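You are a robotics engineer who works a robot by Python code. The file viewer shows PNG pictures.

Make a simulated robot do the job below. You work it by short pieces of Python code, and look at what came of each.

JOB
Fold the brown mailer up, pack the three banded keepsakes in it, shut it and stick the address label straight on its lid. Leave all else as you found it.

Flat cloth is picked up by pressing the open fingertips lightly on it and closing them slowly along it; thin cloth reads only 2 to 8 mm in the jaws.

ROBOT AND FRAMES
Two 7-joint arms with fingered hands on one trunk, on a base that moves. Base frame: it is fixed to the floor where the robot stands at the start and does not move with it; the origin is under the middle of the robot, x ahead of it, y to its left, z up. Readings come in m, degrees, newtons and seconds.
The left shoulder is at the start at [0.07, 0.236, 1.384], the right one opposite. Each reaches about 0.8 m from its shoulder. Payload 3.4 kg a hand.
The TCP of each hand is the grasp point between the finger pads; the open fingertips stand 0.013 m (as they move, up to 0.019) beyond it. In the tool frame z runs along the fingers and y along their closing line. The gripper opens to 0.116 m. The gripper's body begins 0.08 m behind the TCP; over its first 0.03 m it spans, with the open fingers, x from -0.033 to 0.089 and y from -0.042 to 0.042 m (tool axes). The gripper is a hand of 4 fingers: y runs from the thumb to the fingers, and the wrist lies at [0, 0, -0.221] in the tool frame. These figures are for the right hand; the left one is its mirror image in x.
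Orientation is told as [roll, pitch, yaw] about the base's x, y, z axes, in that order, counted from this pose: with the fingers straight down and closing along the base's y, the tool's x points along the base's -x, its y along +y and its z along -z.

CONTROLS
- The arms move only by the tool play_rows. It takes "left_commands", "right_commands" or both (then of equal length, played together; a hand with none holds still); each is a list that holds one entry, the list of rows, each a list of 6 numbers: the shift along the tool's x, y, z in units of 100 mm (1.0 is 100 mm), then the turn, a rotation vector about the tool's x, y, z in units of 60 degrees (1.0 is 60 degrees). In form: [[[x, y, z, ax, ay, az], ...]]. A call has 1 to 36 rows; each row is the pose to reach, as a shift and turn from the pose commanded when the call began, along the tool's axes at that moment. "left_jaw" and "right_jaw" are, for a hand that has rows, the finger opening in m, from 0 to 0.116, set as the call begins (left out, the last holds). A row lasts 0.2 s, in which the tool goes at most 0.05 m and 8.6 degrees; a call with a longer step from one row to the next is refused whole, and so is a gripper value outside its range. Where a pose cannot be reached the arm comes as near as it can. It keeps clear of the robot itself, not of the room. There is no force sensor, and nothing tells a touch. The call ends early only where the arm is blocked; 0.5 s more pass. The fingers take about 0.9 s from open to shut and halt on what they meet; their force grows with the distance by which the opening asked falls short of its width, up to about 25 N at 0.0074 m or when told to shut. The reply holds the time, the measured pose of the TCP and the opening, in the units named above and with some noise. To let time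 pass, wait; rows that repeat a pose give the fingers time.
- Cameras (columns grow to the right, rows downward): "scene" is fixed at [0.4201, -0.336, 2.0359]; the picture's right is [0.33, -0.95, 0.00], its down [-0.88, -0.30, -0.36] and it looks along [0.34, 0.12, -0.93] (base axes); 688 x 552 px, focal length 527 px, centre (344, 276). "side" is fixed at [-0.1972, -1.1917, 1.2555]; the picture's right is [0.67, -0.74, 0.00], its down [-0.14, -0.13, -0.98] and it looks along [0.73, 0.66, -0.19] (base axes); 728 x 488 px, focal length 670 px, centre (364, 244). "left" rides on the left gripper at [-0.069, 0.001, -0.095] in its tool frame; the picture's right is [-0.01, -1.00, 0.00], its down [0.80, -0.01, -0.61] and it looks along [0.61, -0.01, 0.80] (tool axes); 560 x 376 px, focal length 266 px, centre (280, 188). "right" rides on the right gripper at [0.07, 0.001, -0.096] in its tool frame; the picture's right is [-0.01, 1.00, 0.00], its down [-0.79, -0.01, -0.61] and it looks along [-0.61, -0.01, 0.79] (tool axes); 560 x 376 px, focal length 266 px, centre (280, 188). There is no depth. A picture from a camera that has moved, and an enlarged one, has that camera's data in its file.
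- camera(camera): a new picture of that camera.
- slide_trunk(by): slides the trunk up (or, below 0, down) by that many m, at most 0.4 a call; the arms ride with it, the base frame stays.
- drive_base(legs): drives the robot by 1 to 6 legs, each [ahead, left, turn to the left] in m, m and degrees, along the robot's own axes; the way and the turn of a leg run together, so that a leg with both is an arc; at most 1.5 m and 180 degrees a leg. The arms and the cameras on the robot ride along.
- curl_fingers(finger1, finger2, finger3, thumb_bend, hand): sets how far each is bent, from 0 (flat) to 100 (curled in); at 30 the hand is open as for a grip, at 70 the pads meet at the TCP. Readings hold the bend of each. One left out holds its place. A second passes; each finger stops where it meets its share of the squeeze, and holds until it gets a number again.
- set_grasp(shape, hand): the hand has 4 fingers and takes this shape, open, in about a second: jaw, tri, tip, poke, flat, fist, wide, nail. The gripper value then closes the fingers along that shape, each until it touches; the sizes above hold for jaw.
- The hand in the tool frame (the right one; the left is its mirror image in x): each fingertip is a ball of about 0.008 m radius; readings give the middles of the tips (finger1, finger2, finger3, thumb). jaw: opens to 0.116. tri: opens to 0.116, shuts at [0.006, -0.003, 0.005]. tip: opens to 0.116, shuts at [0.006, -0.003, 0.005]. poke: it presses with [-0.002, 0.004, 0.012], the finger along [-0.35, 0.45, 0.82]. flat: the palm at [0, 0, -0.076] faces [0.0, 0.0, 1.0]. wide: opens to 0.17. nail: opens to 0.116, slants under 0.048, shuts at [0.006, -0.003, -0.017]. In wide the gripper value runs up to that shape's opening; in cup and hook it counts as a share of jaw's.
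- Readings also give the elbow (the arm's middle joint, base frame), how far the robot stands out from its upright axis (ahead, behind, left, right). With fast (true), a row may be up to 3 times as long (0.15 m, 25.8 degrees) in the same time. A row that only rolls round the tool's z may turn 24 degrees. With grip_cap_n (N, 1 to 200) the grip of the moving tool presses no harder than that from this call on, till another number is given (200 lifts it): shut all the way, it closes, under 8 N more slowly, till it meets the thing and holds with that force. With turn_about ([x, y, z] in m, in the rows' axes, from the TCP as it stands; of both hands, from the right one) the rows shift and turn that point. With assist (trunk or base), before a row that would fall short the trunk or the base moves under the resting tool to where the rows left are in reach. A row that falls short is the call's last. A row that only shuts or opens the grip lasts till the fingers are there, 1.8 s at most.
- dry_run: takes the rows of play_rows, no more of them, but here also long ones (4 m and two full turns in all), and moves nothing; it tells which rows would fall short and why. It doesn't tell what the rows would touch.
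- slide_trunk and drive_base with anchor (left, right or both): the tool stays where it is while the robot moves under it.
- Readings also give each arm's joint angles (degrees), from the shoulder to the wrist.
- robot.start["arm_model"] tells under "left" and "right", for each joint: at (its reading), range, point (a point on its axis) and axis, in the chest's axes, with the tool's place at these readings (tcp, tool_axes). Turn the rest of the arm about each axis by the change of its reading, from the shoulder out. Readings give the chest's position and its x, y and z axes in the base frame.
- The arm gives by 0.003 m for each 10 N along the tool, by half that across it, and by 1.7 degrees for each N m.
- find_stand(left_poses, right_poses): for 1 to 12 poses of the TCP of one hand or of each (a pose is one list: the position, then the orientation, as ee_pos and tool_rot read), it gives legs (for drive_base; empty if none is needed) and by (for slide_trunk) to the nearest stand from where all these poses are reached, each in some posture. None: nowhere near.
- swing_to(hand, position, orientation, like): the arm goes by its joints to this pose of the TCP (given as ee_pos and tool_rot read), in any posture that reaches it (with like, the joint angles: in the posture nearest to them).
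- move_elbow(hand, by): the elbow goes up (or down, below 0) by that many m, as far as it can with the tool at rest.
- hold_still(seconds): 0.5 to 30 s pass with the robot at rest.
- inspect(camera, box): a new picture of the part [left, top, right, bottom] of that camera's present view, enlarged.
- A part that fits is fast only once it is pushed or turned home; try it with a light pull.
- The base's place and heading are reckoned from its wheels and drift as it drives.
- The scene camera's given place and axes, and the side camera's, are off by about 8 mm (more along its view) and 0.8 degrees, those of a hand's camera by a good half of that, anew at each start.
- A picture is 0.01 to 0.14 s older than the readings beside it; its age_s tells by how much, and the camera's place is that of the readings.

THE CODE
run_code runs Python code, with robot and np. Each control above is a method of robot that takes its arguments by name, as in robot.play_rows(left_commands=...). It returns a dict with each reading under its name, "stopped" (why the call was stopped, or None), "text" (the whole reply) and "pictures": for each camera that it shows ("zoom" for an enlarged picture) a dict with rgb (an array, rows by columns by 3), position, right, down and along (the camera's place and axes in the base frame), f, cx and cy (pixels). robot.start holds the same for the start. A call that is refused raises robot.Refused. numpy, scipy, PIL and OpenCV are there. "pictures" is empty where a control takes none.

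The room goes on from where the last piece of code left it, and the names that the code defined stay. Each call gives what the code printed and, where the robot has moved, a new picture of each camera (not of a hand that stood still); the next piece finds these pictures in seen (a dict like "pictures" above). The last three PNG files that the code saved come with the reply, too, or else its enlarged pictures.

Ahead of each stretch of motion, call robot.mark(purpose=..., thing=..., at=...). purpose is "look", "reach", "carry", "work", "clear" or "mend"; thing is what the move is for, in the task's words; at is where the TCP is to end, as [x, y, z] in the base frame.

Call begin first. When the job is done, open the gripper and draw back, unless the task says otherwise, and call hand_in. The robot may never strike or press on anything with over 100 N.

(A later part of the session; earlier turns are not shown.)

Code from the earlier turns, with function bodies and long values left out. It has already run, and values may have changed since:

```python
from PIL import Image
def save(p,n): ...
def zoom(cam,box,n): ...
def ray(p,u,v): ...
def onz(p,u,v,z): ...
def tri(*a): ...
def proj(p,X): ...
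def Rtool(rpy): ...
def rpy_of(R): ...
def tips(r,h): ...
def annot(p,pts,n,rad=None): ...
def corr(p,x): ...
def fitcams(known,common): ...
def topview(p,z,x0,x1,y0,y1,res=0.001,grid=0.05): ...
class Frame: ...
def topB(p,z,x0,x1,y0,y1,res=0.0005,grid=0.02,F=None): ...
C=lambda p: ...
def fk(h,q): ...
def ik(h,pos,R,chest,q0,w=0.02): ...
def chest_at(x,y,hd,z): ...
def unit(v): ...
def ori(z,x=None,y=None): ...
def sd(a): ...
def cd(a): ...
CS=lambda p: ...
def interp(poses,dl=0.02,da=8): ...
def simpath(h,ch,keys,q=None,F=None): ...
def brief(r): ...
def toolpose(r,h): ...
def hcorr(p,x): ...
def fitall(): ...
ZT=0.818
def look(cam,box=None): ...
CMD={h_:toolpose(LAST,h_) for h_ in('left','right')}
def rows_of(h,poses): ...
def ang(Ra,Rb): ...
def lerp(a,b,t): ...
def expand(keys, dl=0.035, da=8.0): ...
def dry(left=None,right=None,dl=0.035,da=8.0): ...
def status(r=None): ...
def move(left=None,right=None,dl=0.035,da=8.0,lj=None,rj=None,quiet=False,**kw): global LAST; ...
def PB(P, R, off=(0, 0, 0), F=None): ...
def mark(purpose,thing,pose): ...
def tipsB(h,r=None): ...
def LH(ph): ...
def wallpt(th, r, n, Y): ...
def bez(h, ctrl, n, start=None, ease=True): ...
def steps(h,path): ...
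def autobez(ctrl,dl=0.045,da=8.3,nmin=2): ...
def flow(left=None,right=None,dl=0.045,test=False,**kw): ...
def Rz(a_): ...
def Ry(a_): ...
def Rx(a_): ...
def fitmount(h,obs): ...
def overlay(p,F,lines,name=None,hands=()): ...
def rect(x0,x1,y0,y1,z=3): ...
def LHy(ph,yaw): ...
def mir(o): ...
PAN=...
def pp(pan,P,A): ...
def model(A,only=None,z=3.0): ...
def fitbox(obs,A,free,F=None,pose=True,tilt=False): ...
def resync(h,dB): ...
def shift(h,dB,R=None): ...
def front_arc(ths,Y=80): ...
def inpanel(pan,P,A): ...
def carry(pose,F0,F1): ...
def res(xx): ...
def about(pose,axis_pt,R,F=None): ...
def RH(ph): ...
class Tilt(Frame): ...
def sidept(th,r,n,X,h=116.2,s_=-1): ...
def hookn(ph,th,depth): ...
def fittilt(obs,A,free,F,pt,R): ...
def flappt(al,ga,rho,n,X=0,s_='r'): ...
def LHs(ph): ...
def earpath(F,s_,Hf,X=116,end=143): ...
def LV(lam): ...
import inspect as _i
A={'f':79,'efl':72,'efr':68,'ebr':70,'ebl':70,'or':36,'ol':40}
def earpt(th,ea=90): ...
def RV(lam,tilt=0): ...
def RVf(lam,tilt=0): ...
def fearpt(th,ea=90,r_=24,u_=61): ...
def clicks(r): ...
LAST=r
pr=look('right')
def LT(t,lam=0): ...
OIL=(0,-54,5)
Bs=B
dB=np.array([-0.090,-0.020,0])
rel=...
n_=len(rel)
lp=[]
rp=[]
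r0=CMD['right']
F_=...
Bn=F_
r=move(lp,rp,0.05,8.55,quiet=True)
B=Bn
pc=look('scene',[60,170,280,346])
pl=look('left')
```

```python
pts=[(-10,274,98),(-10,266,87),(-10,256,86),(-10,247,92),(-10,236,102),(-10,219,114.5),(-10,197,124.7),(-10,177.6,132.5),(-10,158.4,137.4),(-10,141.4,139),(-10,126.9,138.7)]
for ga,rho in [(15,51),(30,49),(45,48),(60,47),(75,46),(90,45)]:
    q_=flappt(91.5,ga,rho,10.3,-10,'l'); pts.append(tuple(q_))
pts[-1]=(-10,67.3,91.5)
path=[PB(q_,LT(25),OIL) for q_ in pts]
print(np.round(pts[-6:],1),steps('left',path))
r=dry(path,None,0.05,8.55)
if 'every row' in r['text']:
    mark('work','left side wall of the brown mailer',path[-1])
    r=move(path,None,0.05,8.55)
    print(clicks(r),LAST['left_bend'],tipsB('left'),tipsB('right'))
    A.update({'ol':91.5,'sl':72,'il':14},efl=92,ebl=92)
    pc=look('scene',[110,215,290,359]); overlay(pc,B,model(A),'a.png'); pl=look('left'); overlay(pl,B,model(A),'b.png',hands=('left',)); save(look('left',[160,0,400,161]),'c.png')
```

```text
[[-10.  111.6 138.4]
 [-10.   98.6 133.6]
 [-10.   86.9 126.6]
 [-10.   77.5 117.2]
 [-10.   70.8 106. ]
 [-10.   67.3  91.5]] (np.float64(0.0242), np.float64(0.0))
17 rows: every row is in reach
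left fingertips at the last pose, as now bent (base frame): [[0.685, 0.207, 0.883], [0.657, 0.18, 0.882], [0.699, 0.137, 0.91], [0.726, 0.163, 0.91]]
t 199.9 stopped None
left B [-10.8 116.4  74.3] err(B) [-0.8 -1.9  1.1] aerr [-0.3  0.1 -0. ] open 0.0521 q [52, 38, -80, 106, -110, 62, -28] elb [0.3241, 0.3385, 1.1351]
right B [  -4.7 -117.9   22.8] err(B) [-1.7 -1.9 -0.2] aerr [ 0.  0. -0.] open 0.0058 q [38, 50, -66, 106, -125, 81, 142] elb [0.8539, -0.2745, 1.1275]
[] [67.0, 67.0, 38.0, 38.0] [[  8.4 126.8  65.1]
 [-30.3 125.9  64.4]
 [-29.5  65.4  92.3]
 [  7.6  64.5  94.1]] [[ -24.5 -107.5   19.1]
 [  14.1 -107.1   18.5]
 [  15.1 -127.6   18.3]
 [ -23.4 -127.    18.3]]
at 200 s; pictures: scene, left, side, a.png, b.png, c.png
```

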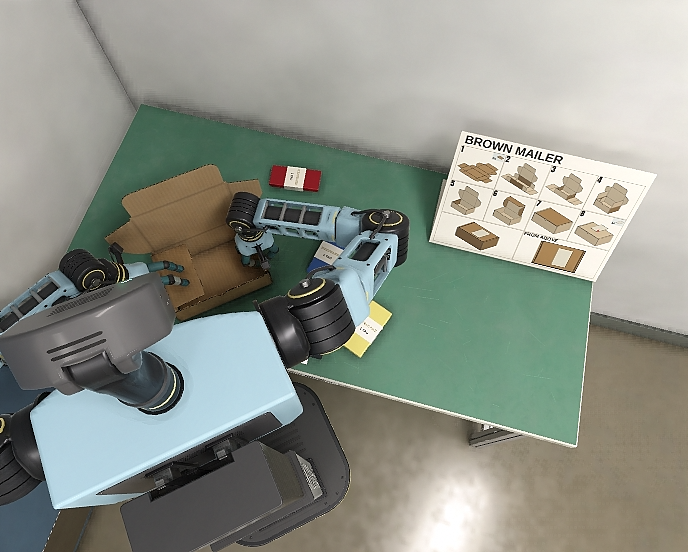

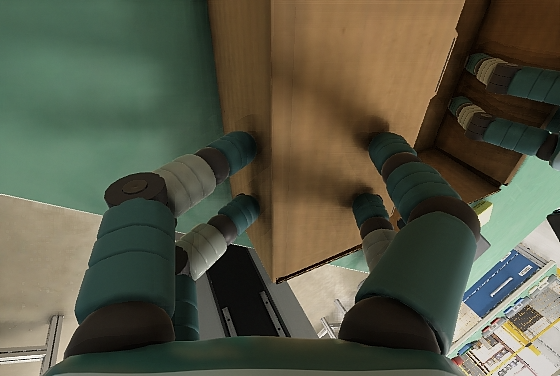

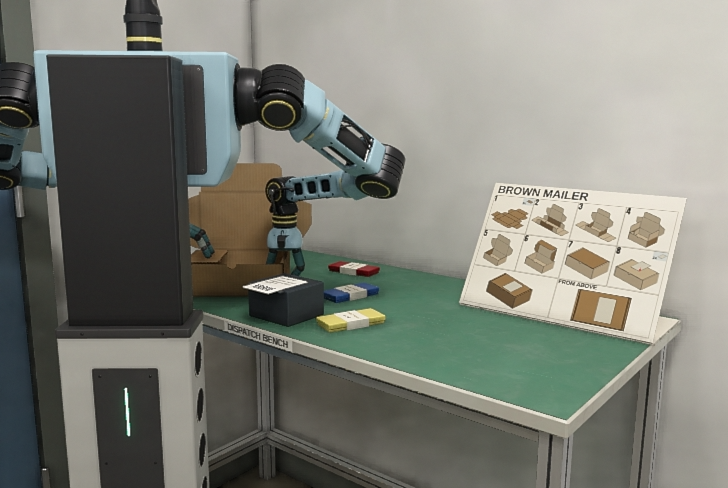

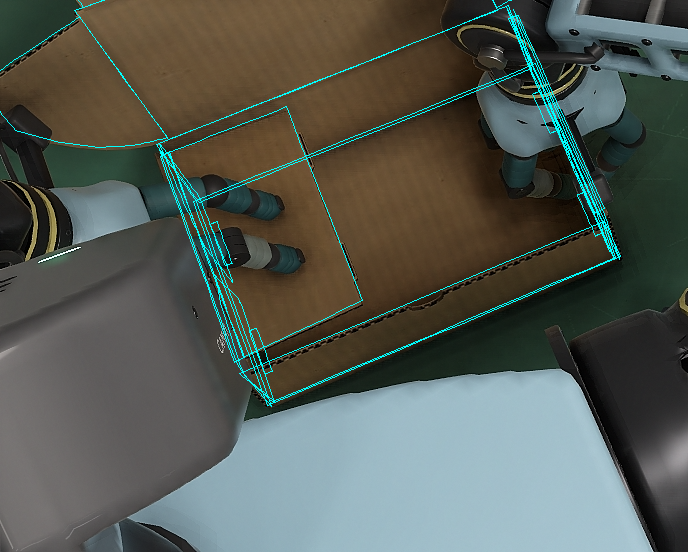

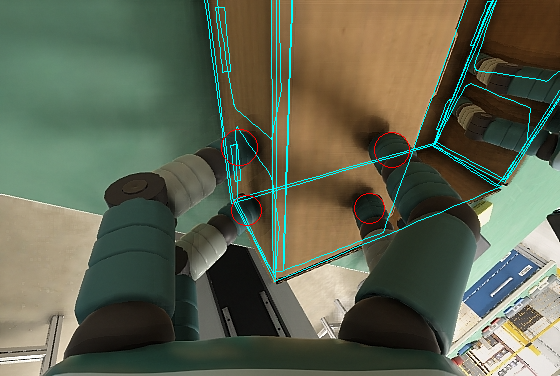

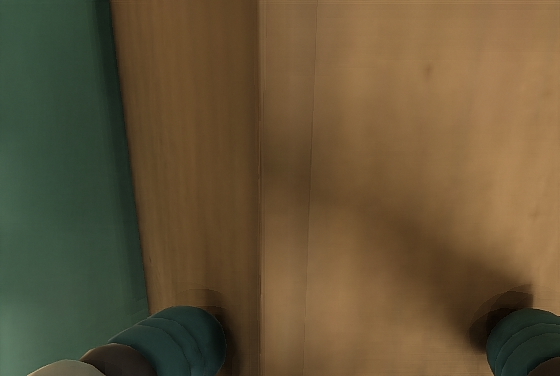

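```python
mark('work','left inner wall of the brown mailer',PB((-10,106,18),LT(-19),(0,-36.8,5)))
r=robot.curl_fingers(finger3=50,thumb_bend=50,hand='left'); LAST=r
print(LAST['left_bend'],tipsB('left'))
OIL=(0,-36.8,5)
down=[(82.5,75,22),(81,63,17),(79.8,50,11),(79,37,5),(79,25,0),(80,17,-5)]
push=[(87,16,-8),(94,16.3,-11),(101,17,-13.5),(108,18,-16),(115,19,-18),(122,20,-19)]
lp=[PB((-10,y_,z_),LT(t_),OIL) for y_,z_,t_ in down+push]
r0=CMD['right']; rp=[r0]*len(down)+[shift('right',(0,-d_,0)) for d_ in (3,6,8,10,11,12)]
r=dry(lp,rp,0.05,8.55)
if 'every row' in r['text']:
    r=move(lp,rp,0.05,8.55)
    print(clicks(r),LAST['left_bend'],tipsB('left'),LAST['right_bend'],tipsB('right'))
    A.update({'ol':89,'sl':70,'il':110},efl=90,ebl=90)
    pc=look('scene',[140,240,220,304]); overlay(pc,B,model(A,only=['base']),'a.png'); pl=look('left'); overlay(pl,B,model(A,only=['base','il']),'b.png',hands=('left',)); save(look('side',[185,235,265,289]),'c.png')
```

```text
[67.0, 67.0, 48.0, 53.0] [[  8.2 126.5  66. ]
 [-30.3 125.4  64.1]
 [-30.   77.   86. ]
 [  6.9  83.5  84. ]]
12 rows: every row is in reach
left fingertips at the last pose, as now bent (base frame): [[0.656, 0.236, 0.857], [0.629, 0.21, 0.855], [0.663, 0.174, 0.837], [0.686, 0.204, 0.84]]
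right fingertips at the last pose, as now bent (base frame): [[0.833, 0.009, 0.837], [0.86, 0.035, 0.837], [0.873, 0.022, 0.837], [0.846, -0.005, 0.837]]
t 203.9 stopped None
left B [-11.6 146.2  38.1] err(B) [-1.6 -8.9  1.4] aerr [-1.5  0.1 -0.7] open 0.0434 q [62, 12, -95, 86, -121, 95, -13] elb [0.4424, 0.2948, 1.1448]
right B [  -4.6 -122.    22.9] err(B) [-1.6  6.  -0.1] aerr [ 0.8 -0.1  0.3] open 0.0055 q [38, 52, -66, 106, -124, 80, 141] elb [0.8549, -0.2835, 1.1325]
[] [67.0, 67.0, 43.0, 44.0] [[  7.8 158.8  36.8]
 [-30.7 159.6  37.4]
 [-31.4 102.4  18.6]
 [  5.3 103.2  19.1]] [67.0, 67.0, 71.0, 75.0] [[ -23.4 -110.4   18.5]
 [  14.4 -109.8   17.8]
 [  14.6 -129.1   19. ]
 [ -22.7 -127.8   19.9]]
at 204 s; pictures: scene, right, left, side, a.png, b.png, c.png
```

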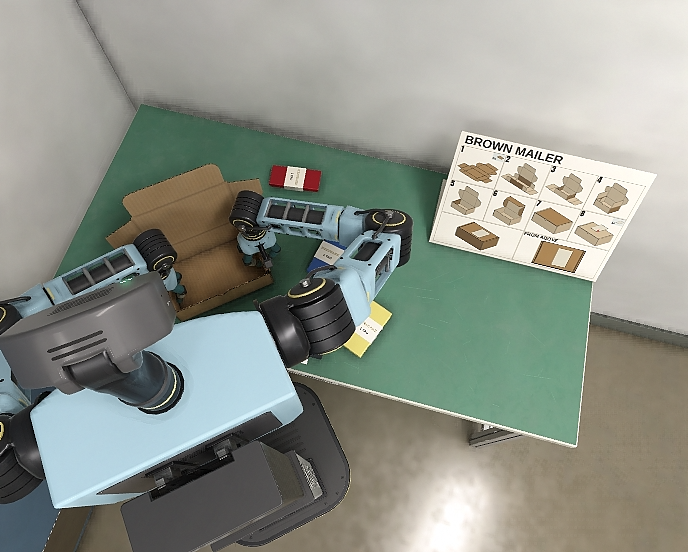

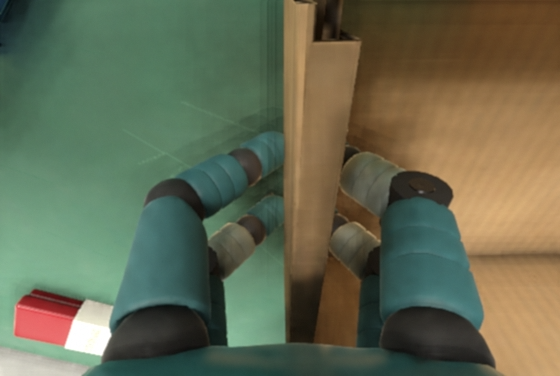

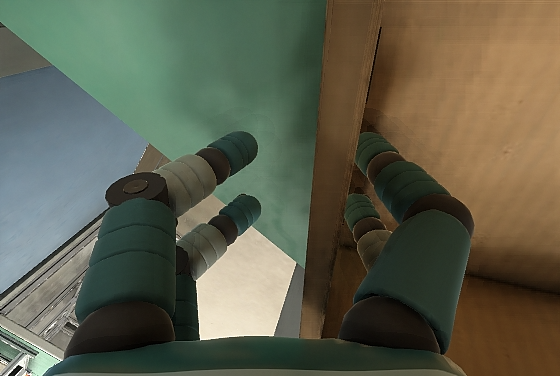

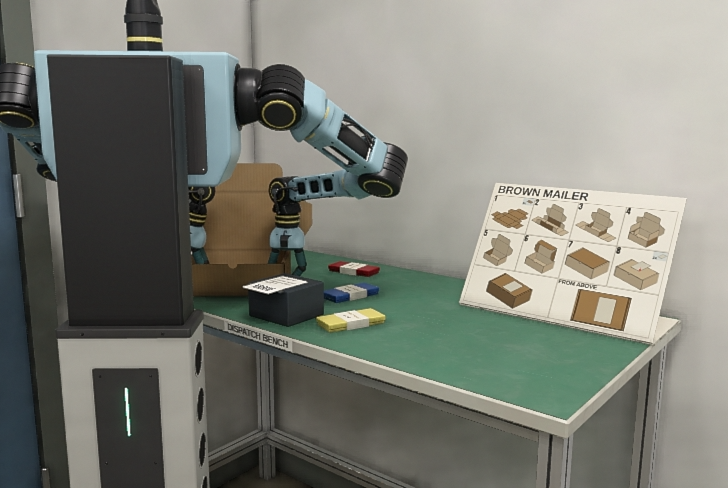

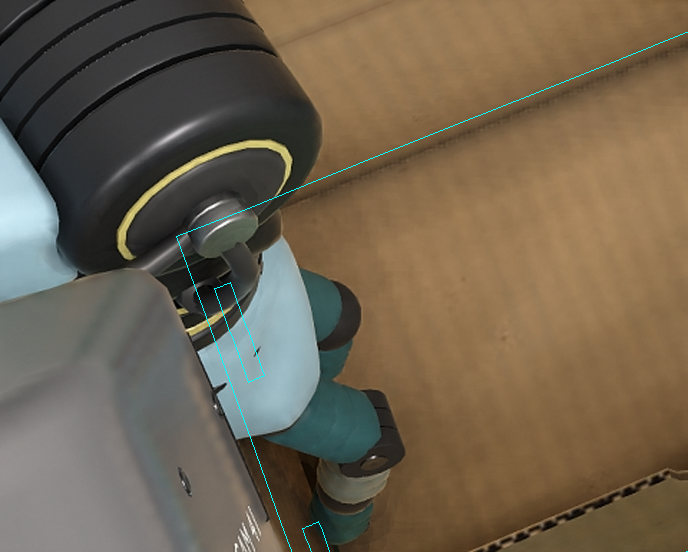

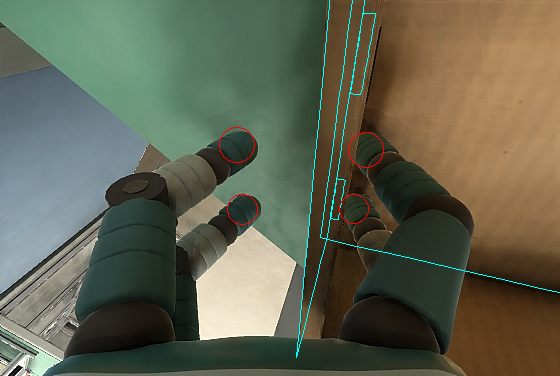

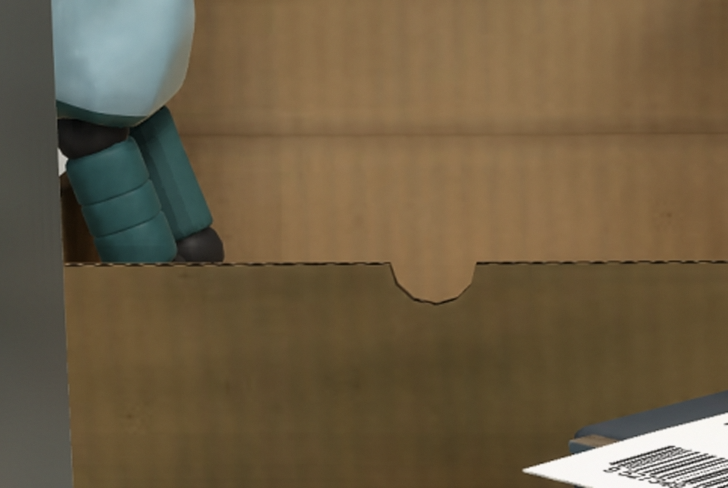

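```python
pe=look('left',[300,0,420,130]); save(pe,'a.png'); pf=look('left',[280,130,420,345]); save(pf,'b.png'); pc=look('scene',[165,280,205,322]); save(pc,'c.png')
```

```text
at 204 s; pictures: a.png, b.png, c.png
```

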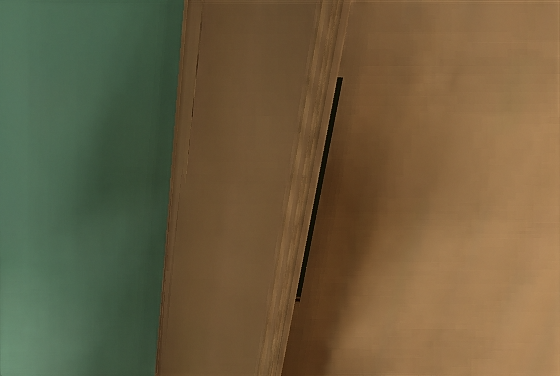

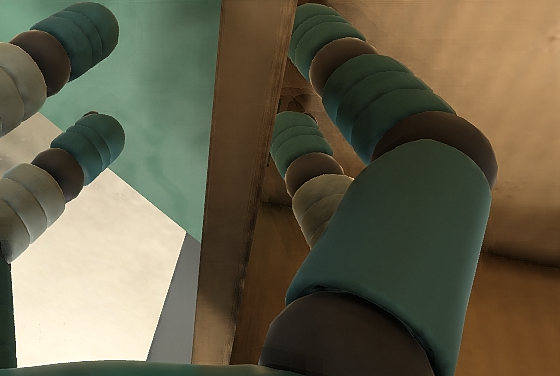

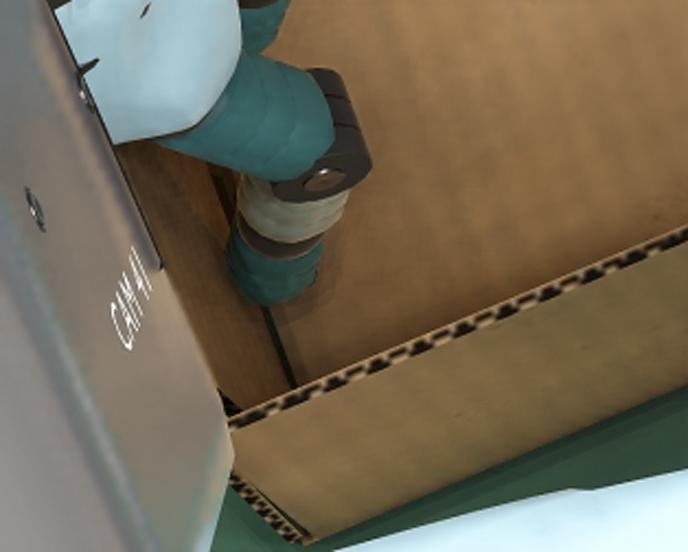

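```python
lp=[PB((-10,y_,z_),LT(t_),OIL) for y_,z_,t_ in [(117,16,-18),(111,14,-16),(105,13.5,-13),(98,15,-10)]]
rp=[shift('right',(0,d_,0)) for d_ in (3.5,7,10,10)]
mark('work','left inner wall of the brown mailer',lp[-1])
r=move(lp,rp,0.05,8.55)
print(clicks(r),LAST['left_bend'],tipsB('left'),tipsB('right'))
pe=look('left',[240,0,420,220]); save(pe,'a.png'); pc=look('scene',[165,280,205,322]); save(pc,'c.png')
```

```text
t 206.1 stopped None
left B [ -8.9 131.6  27.5] err(B) [ 1.1 -1.7  1.2] aerr [-0.2 -0.1 -0.2] open 0.0281 q [60, 15, -93, 88, -122, 88, -14] elb [0.4296, 0.3027, 1.1371]
right B [  -3.5 -117.    22.6] err(B) [-0.5  1.  -0.4] aerr [ 0.2 -0.  -0. ] open 0.0059 q [38, 50, -66, 106, -125, 81, 142] elb [0.8545, -0.276, 1.1298]
[] [67.0, 67.0, 50.0, 55.0] [[ 10.4 144.1  24.5]
 [-28.1 144.6  25. ]
 [-28.2  96.1  15.6]
 [  8.8 102.2  16.5]] [[ -23.3 -106.6   18.3]
 [  15.9 -105.4   18.7]
 [  16.2 -124.4   18.7]
 [ -22.2 -123.7   19.1]]
at 206 s; pictures: scene, right, left, side, a.png, c.png
```

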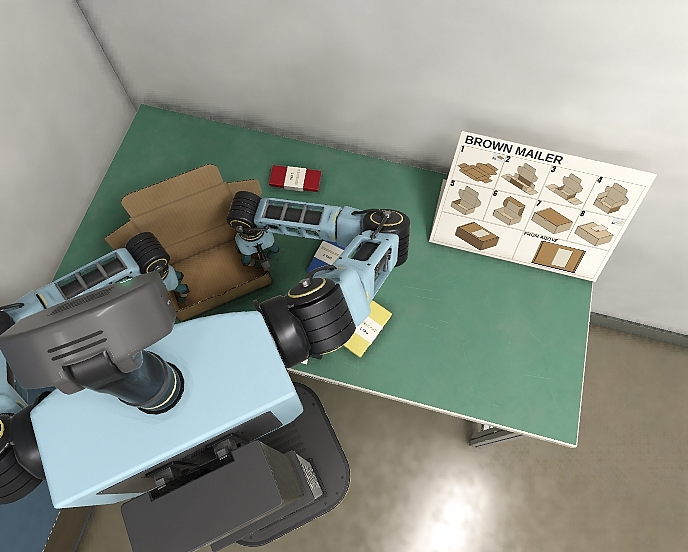

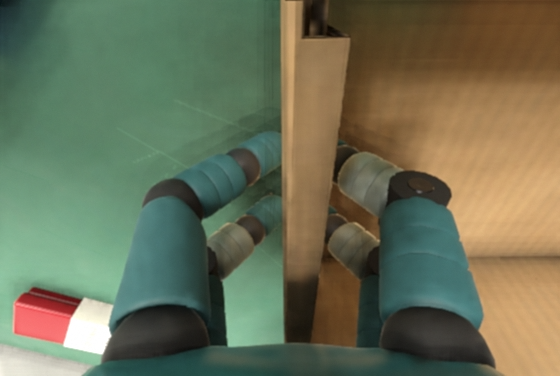

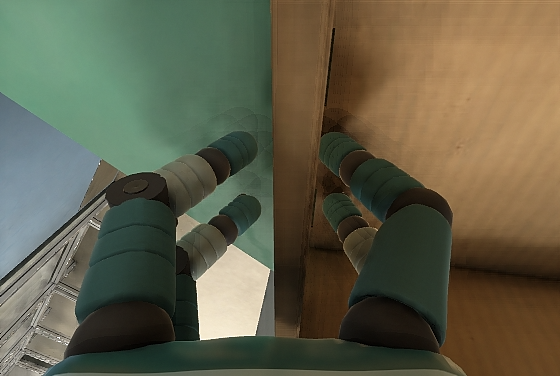

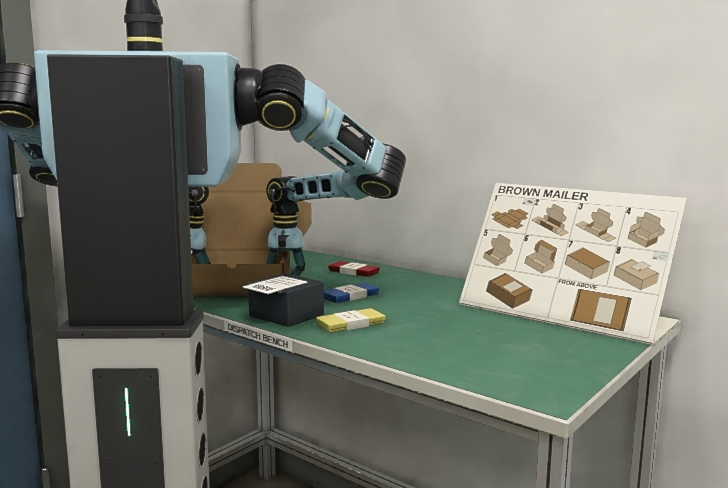

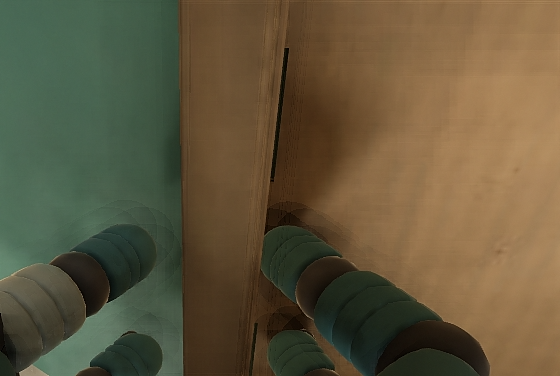

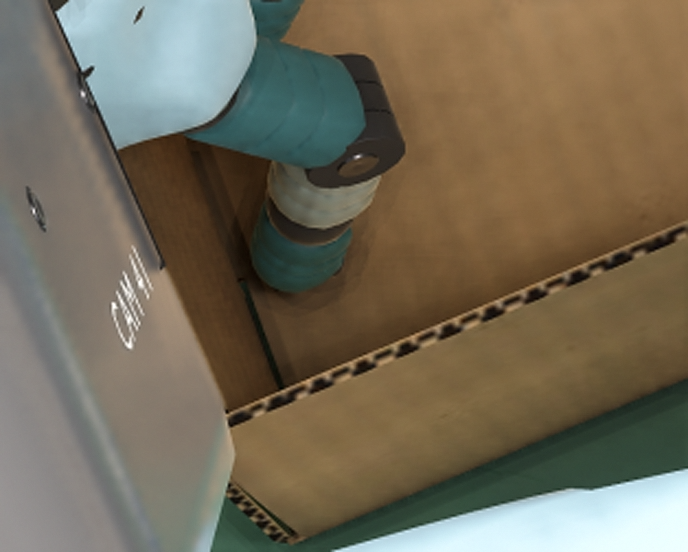

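```python
lp=[PB((-11,124,24),LT(-5)),PB((-12,117,22),LT(0))]
mark('work','top of the left side wall of the brown mailer',PB((-12,116,-8),LT(0)))
r=move(lp,None,0.05,8.55)
print(clicks(r),LAST['left_bend'],tipsB('left'),tipsB('right'))
pe=look('left',[240,0,420,220]); save(pe,'a.png'); pc=look('scene',[165,280,205,322]); save(pc,'c.png')
```

```text
t 207.1 stopped None
left B [-14.2 116.9  24.4] err(B) [-2.2 -0.1  2.4] aerr [-0.3 -0.1 -0.1] open 0.0265 q [58, 20, -91, 92, -121, 80, -16] elb [0.4027, 0.3131, 1.1294]
right B [  -3.4 -117.4   22.3] err(B) [-0.4  0.6 -0.7] aerr [ 0.1 -0.  -0. ] open 0.0059 q [38, 50, -66, 106, -125, 81, 142] elb [0.8545, -0.276, 1.1298]
[] [67.0, 67.0, 50.0, 56.0] [[  5.1 128.6  19.3]
 [-33.4 129.2  19.7]
 [-33.4  79.8  19. ]
 [  3.2  88.3  19.8]] [[ -23.2 -107.    18. ]
 [  16.  -105.8   18.4]
 [  16.3 -124.8   18.4]
 [ -22.1 -124.1   18.8]]
at 207 s; pictures: scene, left, side, a.png, c.png
```

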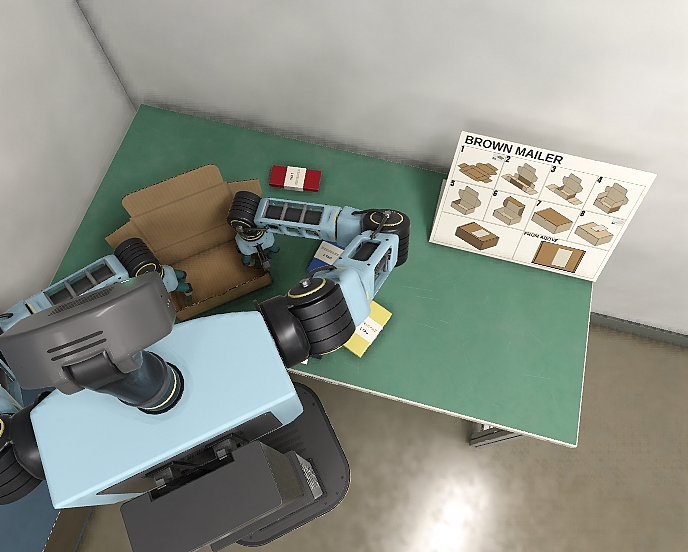

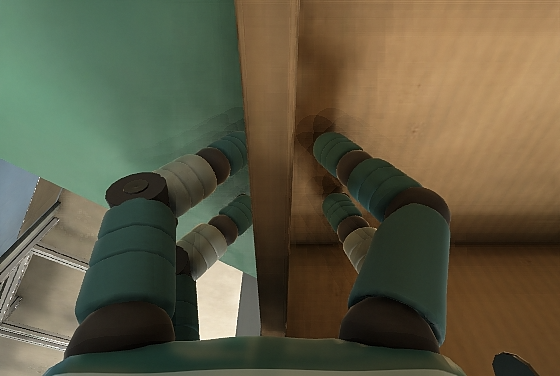

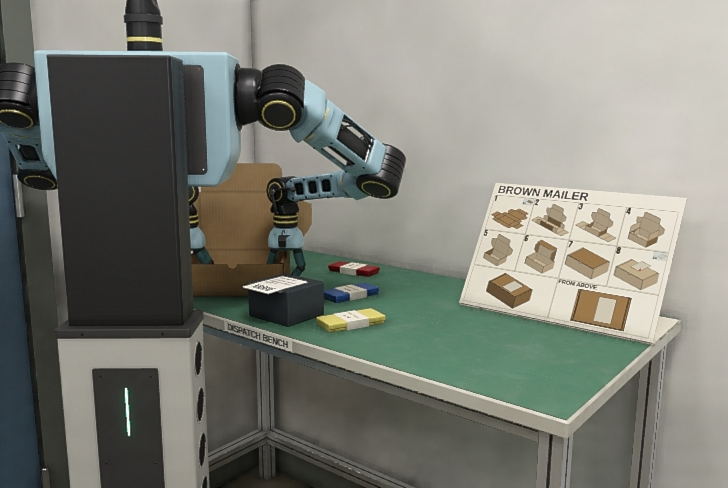

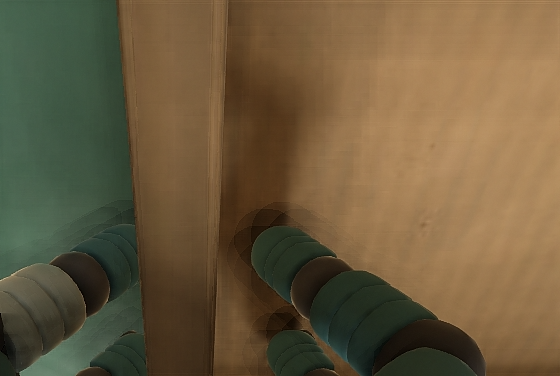

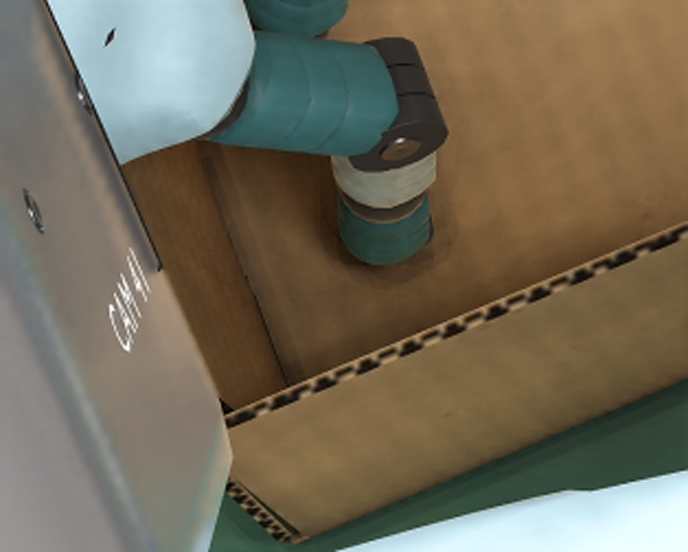

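```python
r=robot.set_grasp(shape='wide',hand='left'); LAST=r
print(r['left_fingertips'])
if max(t_[2] for t_ in r['left_fingertips'])<-0.009:
    r=move([PB((-12,116.5,z_),LT(0)) for z_ in (12,4,-2,-8,-13)],None,0.05,8.55)
    print(clicks(r),tipsB('left'))
pc=look('scene',[165,280,205,322]); save(pc,'a.png'); save(look('right',[220,0,400,120]),'b.png'); pc=look('scene',[110,215,290,359]); overlay(pc,B,model(dict(A,sl=90,il=90,ol=90),only=['base','f','b','lid']),'c.png')
```

```text
[[-0.0192, 0.0893, -0.0091], [0.0187, 0.0869, -0.008], [0.0192, -0.0908, -0.0104], [-0.0178, -0.0914, -0.0109]]
at 208 s; pictures: scene, left, side, a.png, b.png, c.png
```

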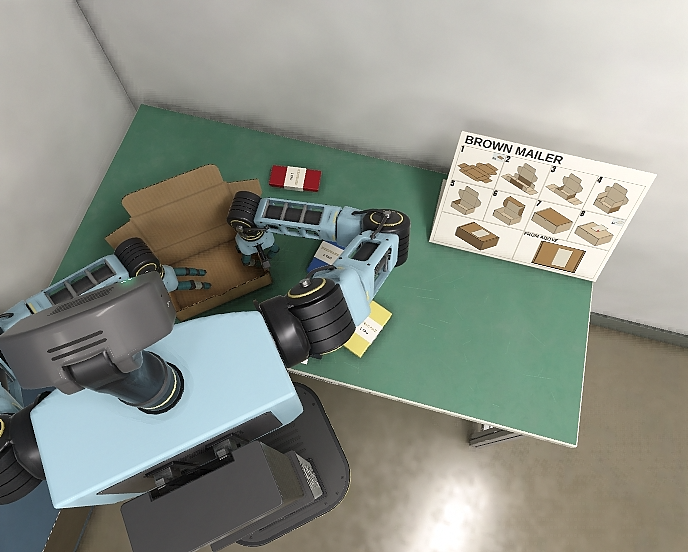

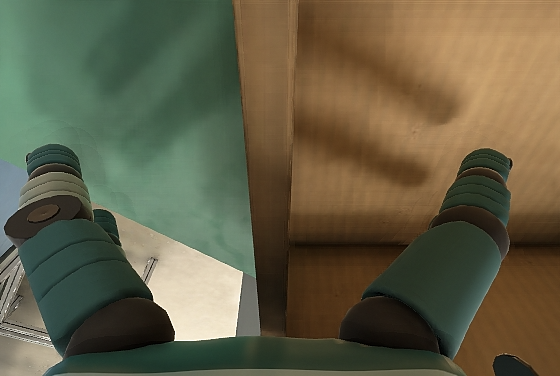

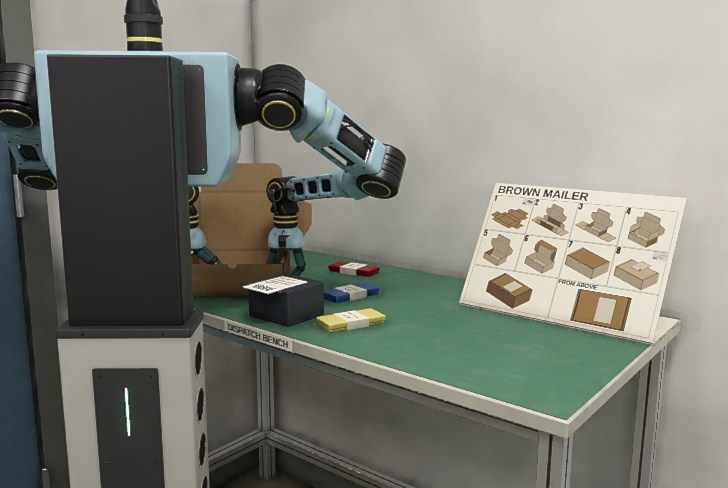

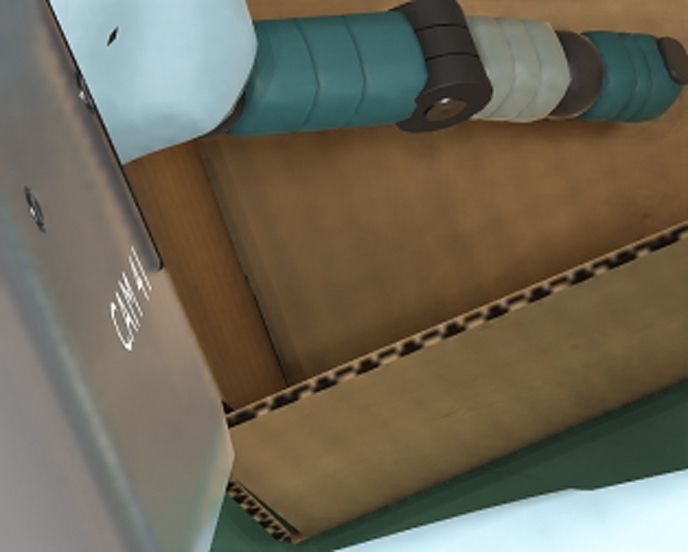

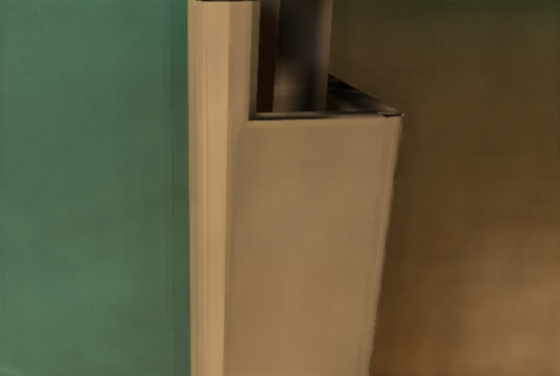

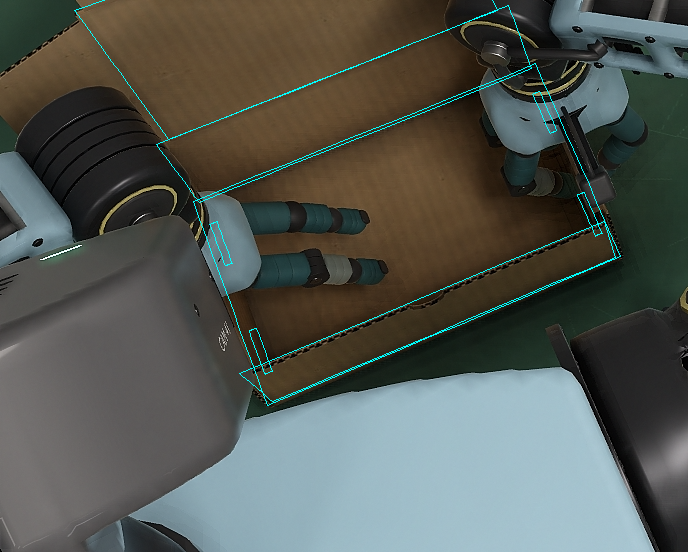

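```python
r=move([PB((-12,116.5,z_),LT(0)) for z_ in (12,4,-2,-8,-13)],None,0.05,8.55)
print(clicks(r),tipsB('left'))
pc=look('scene',[165,280,205,322]); save(pc,'a.png'); save(look('left'),'b.png'); pc=look('scene',[110,215,290,359]); overlay(pc,B,model(dict(A,sl=90,il=90,ol=90),only=['base','f','b','lid']),'c.png')
```

```text
t 209.6 stopped None
left B [-12.  114.9   0.4] err(B) [-0.  -1.6 13.4] aerr [-0.5 -0.3 -0.1] open 0.1696 q [56, 18, -92, 87, -122, 76, -18] elb [0.4093, 0.3026, 1.1216]
right B [  -4.9 -117.3   22.8] err(B) [-1.9  0.7 -0.2] aerr [ 0.2 -0.  -0.2] open 0.0059 q [38, 50, -66, 105, -125, 81, 142] elb [0.8521, -0.2774, 1.1301]
[] [[  7.4 209.4  13. ]
 [-31.5 208.   12.8]
 [-31.7  21.2  13.1]
 [  5.7  21.1  14.3]]
at 210 s; pictures: scene, left, side, a.png, b.png, c.png
```

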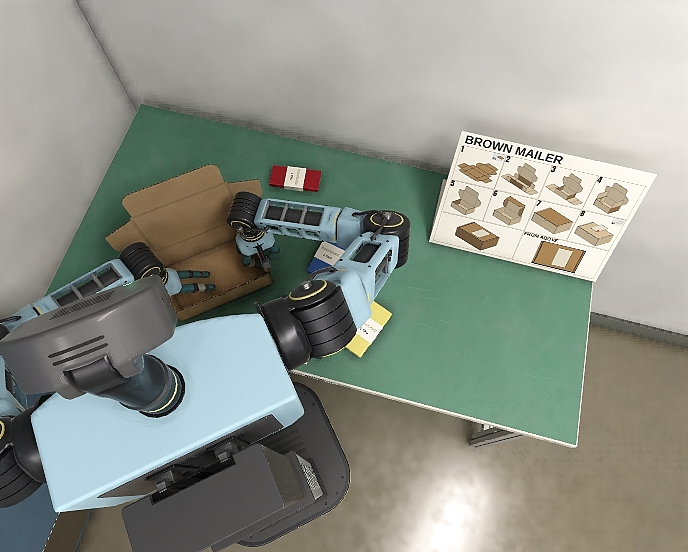

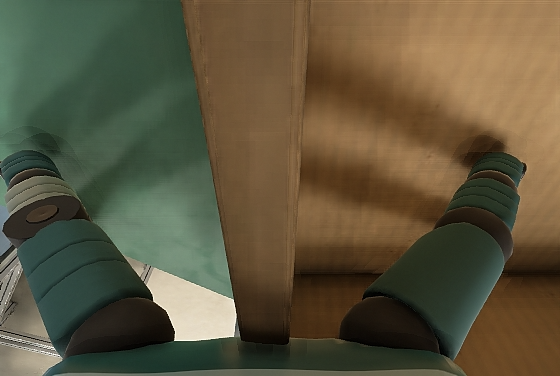

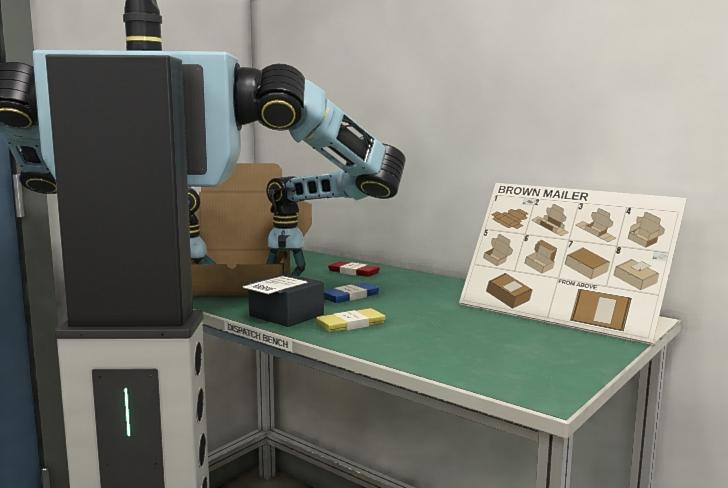

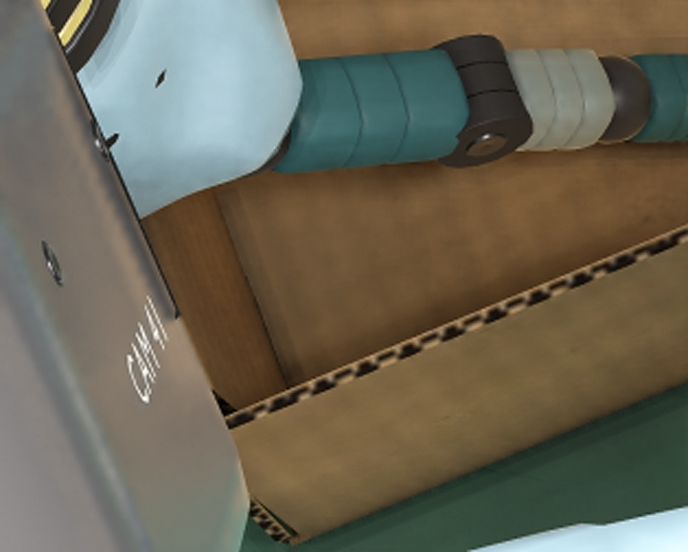

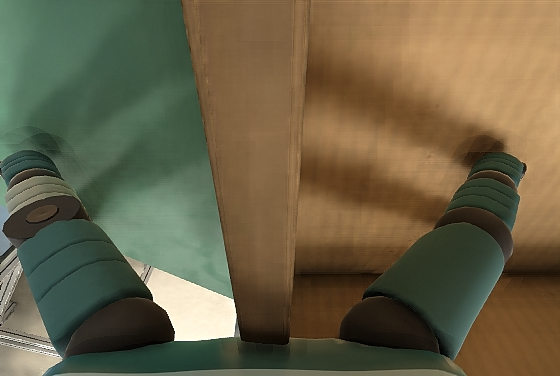

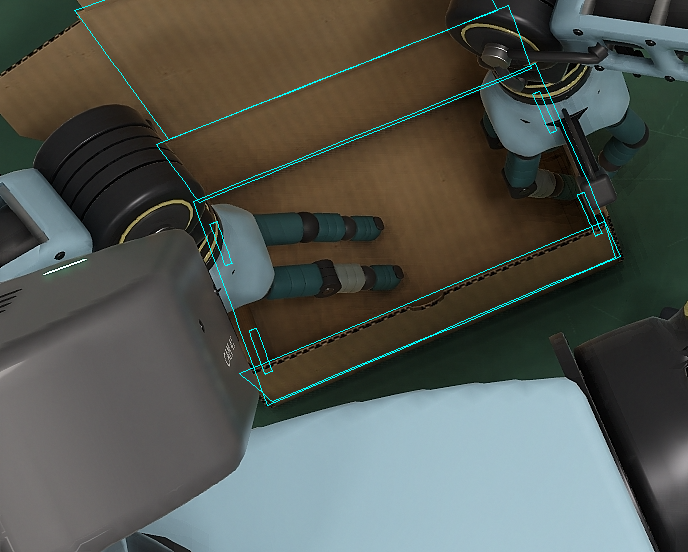

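```python
A.update({'ol':90,'sl':90,'il':90,'efl':90,'ebl':90})
KS={'red':[1.088,0.019,101.],'blue':[0.907,-0.139,-8.],'yellow':[0.754,-0.287,-17.5]}
def kbox(k,L=132,W=59,H=19):
    F_=Frame(np.array([k[0],k[1],ZT]),k[2]); c_=[(-L/2,-W/2),(L/2,-W/2),(L/2,W/2),(-L/2,W/2),(-L/2,-W/2)]
    return F_,[[(x_,y_,z_) for x_,y_ in c_] for z_ in (0,H)]+[[(x_,y_,0),(x_,y_,H)] for x_,y_ in c_[:4]]
def kover(p,name):
    q_=dict(p)
    for k in KS.values():
        F_,L_=kbox(k); q_['rgb']=np.array(overlay(q_,F_,L_))
    Image.fromarray(q_['rgb']).save(name)
pk1=look('scene',[255,150,335,214]); kover(pk1,'a.png')
pk2=look('scene',[290,230,440,370]); kover(pk2,'b.png')
pk3=look('side',[300,255,410,340]); kover(pk3,'c.png')
```

```text
at 210 s; pictures: a.png, b.png, c.png
```

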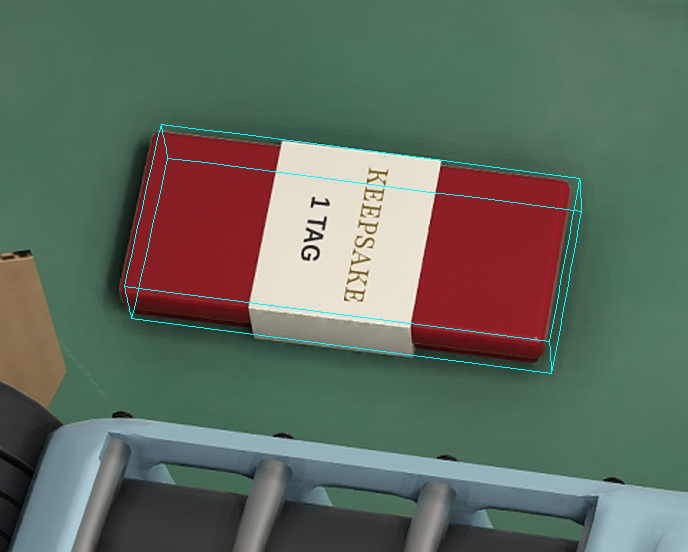

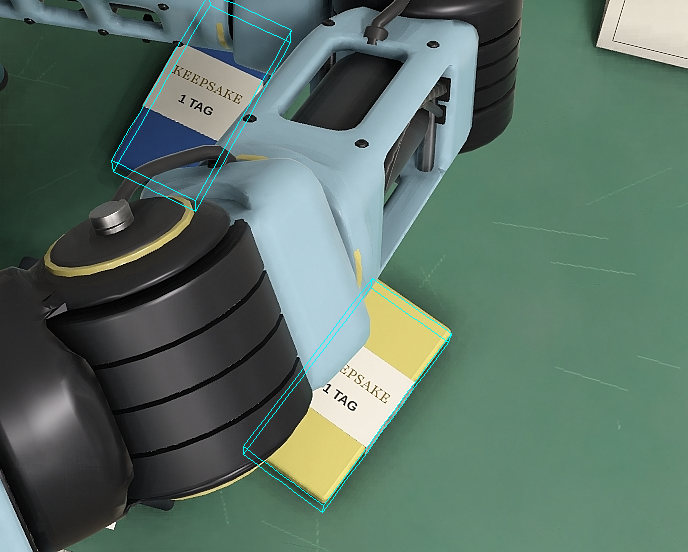

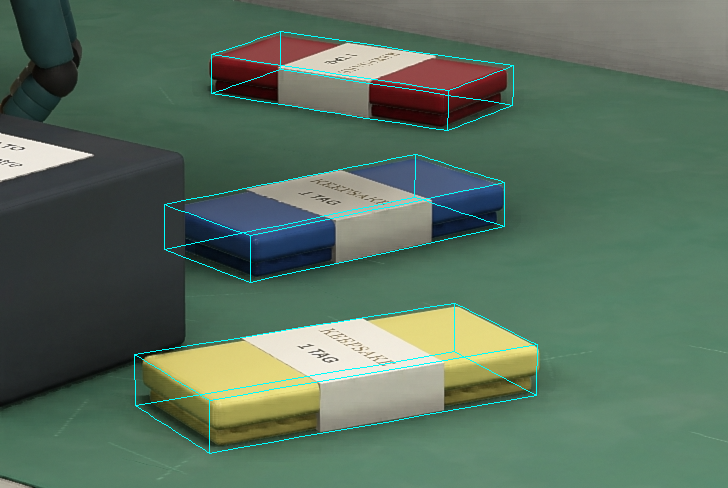

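```python
from scipy.interpolate import PchipInterpolator, CubicSpline
KS['red']=[1.0878,0.0212,101.]
def spl(h,way,vmax=0.045,v0=0.016,v1=0.012,acc=0.6,da=8.2,start=None,n=None):
    P=[start or CMD[h]]+list(way)
    seg=[max(np.linalg.norm(b_[0]-a_[0]),0.002*ang(a_[1],b_[1]),1e-4) for a_,b_ in zip(P[:-1],P[1:])]
    T=np.r_[0,np.cumsum(seg)]; f_=PchipInterpolator(T,np.array([B.l(q_[0]) for q_ in P]))
    ts=np.linspace(0,T[-1],600); pos=B.w(f_(ts)); poses=[]
    for t_,p_ in zip(ts,pos):
        k_=min(np.searchsorted(T,t_,side='right')-1,len(seg)-1); poses.append((p_,lerp(P[k_],P[k_+1],(t_-T[k_])/seg[k_])[1]))
    ds=np.linalg.norm(np.diff(pos,axis=0),axis=1); S=np.r_[0,np.cumsum(ds)]; dth=np.array([ang(a_[1],b_[1]) for a_,b_ in zip(poses[:-1],poses[1:])])
    v=np.minimum(vmax,np.minimum(v0+acc*S[:-1],v1+acc*(S[-1]-S[1:]))); cost=np.r_[0,np.cumsum(np.maximum(ds/v,dth/da))]
    n=max(n or 0,int(np.ceil(cost[-1]+0.05))); idx=np.searchsorted(cost,np.arange(1,n+1)/n*cost[-1]-1e-9).clip(0,599)
    out=[poses[i_] for i_ in idx]; out[-1]=P[-1]; return out
def pad(a_,b_):
    n=max(len(a_),len(b_)); return a_+[a_[-1]]*(n-len(a_)),b_+[b_[-1]]*(n-len(b_))
def handpts(h,pose,w):
    # spheres (tool mm, radius) for an opening w in mm
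    sx=1 if h=='right' else -1; s_=w/2+8
    ky=np.interp(s_,[8,37,66,94],[39,53,60,68]); kz=np.interp(s_,[8,37,66,94],[-33,-38,-43,-50]); tz=np.interp(s_,[8,66,94],[4.5,4.5,-13])
    S=[];N=[]
    for x_ in(-19,19):
        for sg in(-1,1):
            for t_ in np.linspace(0,1,7):
                S.append((x_,sg*(s_+(ky-s_)*t_),tz+(kz-tz)*t_,8.5+2*t_)); N.append('dist')
                S.append((x_,sg*(ky+(28-ky)*t_),kz+(-74-kz)*t_,11.5)); N.append('prox')
    for x_ in np.linspace(-23,23,4):
        for y_ in np.linspace(-33,33,5):
            for z_ in(-90,-102,-114): S.append((x_,y_,z_,11)); N.append('palm')
    for z_ in(-135,-150,-165): S.append((0,0,z_,33)); N.append('flange')
    for y_ in(-1,): S.append((0,0,-221,56)); N.append('wrist')
    for x_,z_,r_ in[(45,-100,8),(58,-100,8),(72,-96,15),(78,-102,13),(66,-90,12)]: S.append((sx*x_,0,z_,r_)); N.append('cam')
    for z_ in(-92,-102,-112): S.append((-sx*41,0,z_,10)); N.append('cable')
    S=np.array(S,float); return pose[0]+S[:,:3]@pose[1].T/1000,S[:,3],N
from matplotlib.path import Path as _P
```

```text
Traceback (most recent call last):
  File "code143", line 34, in <module>
    from matplotlib.path import Path as _P
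ModuleNotFoundError: No module named 'matplotlib'
at 210 s; pictures: none, as the robot has not moved
```

```python
import inspect as _ins
print(PAN.keys() if hasattr(PAN,'keys') else PAN)
print(A)
print(KS)
status()
ps=look('scene'); pd_=look('side')
save(ps['rgb'] if False else ps,'s0.png') if False else None
```

```text
dict_keys(['base', 'f', 'b', 'efl', 'efr', 'ebl', 'ebr', 'lid', 'tuck', 'dl', 'dr', 'ol', 'sl', 'il', 'or', 'sr', 'ir'])
{'f': 85, 'efl': 90, 'efr': 90, 'ebr': 90, 'ebl': 90, 'or': 90, 'ol': 90, 'b': 85, 'lid': 0, 'sr': 90, 'ir': 90, 'sl': 90, 'il': 90}
{'red': [1.0878, 0.0212, 101.0], 'blue': [0.907, -0.139, -8.0], 'yellow': [0.754, -0.287, -17.5]}
t 209.6 stopped None
left B [-12.  114.9   0.4] err(B) [-0.  -1.6 13.4] aerr [-0.5 -0.3 -0.1] open 0.1696 q [56, 18, -92, 87, -122, 76, -18] elb [0.4093, 0.3026, 1.1216]
right B [  -4.9 -117.3   22.8] err(B) [-1.9  0.7 -0.2] aerr [ 0.2 -0.  -0.2] open 0.0059 q [38, 50, -66, 105, -125, 81, 142] elb [0.8521, -0.2774, 1.1301]
at 210 s; pictures: none, as the robot has not moved
```

```python
print(PAN)
print(CMD)
p1=look('scene'); p2=look('side')
overlay(p1,B,model(A),'s1.png')
overlay(p2,B,model(A),'s2.png')
```

```text
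{'base': (None, None, None, [(-76.3, -119.5), (76.3, -119.5), (76.3, 119.5), (-76.3, 119.5)]), 'f': ('base', (-76.3, 0), (0, 1, 0), [(-76.3, -116.2), (-155, -116.2), (-155, 116.2), (-76.3, 116.2)]), 'b': ('base', (76.3, 0), (0, -1, 0), [(76.3, -116.2), (154.8, -116.2), (154.8, 116.2), (76.3, 116.2)]), 'efl': ('f', (0, 116.2), (1, 0, 0), [(-79, 116.2), (-152.5, 116.2), (-149.5, 163), (-136.5, 187.5), (-83, 187.5), (-80, 184)]), 'efr': ('f', (0, -116.2), (-1, 0, 0), [(-79, -116.2), (-152.5, -116.2), (-149.5, -163), (-136.5, -187.5), (-83, -187.5), (-80, -184)]), 'ebl': ('b', (0, 116.2), (1, 0, 0), [(79, 116.2), (152.5, 116.2), (149.5, 163), (136.5, 187.5), (83, 187.5), (80, 184)]), 'ebr': ('b', (0, -116.2), (-1, 0, 0), [(79, -116.2), (152.5, -116.2), (149.5, -163), (136.5, -187.5), (83, -187.5), (80, -184)]), 'lid': ('b', (154.8, 0), (0, -1, 0), [(154.8, -108.3), (303.5, -108.3), (303.5, 108.3), (154.8, 108.3)]), 'tuck': ('lid', (303.5, 0), (0, -1, 0), [(303.5, -103.2), (355, -103.2), (370, -98), (376.5, -84), (376.5, 84), (370, 98), (355, 103.2), (303.5, 103.2)]), 'dl': ('lid', (0, 108.3), (1, 0, 0), [(157.3, 108.3), (297, 108.3), (272.8, 177.3), (220.8, 177.3), (196, 163), (175, 146), (163, 128)]), 'dr': ('lid', (0, -108.3), (-1, 0, 0), [(157.3, -108.3), (297, -108.3), (272.8, -177.3), (220.8, -177.3), (196, -163), (175, -146), (163, -128)]), 'ol': ('base', (0, 119.3), (1, 0, 0), [(-77.4, 119.3), (77.4, 119.3), (77.4, 198), (-77.4, 198)]), 'sl': ('ol', (0, 198), (1, 0, 0), [(-73.3, 198), (73.3, 198), (73.3, 204.5), (-73.3, 204.5)]), 'il': ('sl', (0, 204.5), (1, 0, 0), [(-73, 204.5), (73, 204.5), (70.4, 280.8), (-70.4, 280.8)]), 'or': ('base', (0, -119.3), (-1, 0, 0), [(-77.4, -119.3), (77.4, -119.3), (77.4, -198), (-77.4, -198)]), 'sr': ('or', (0, -198), (-1, 0, 0), [(-73.3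, -198), (73.3, -198), (73.3, -204.5), (-73.3, -204.5)]), 'ir': ('sr', (0, -204.5), (-1, 0, 0), [(-73, -204.5), (73, -204.5), (70.4, -280.8), (-70.4, -280.8)])}
{'left': (array([0.6776, 0.1846, 0.805 ]), array([[-0.7181, -0.696 ,  0.    ],
       [-0.696 ,  0.7181,  0.    ],
       [ 0.    ,  0.    , -1.    ]])), 'right': (array([0.8473, 0.0224, 0.841 ]), array([[-0.7181, -0.696 ,  0.    ],
       [-0.696 ,  0.7181,  0.    ],
       [ 0.    ,  0.    , -1.    ]]))}
at 210 s; pictures: s1.png, s2.png
```

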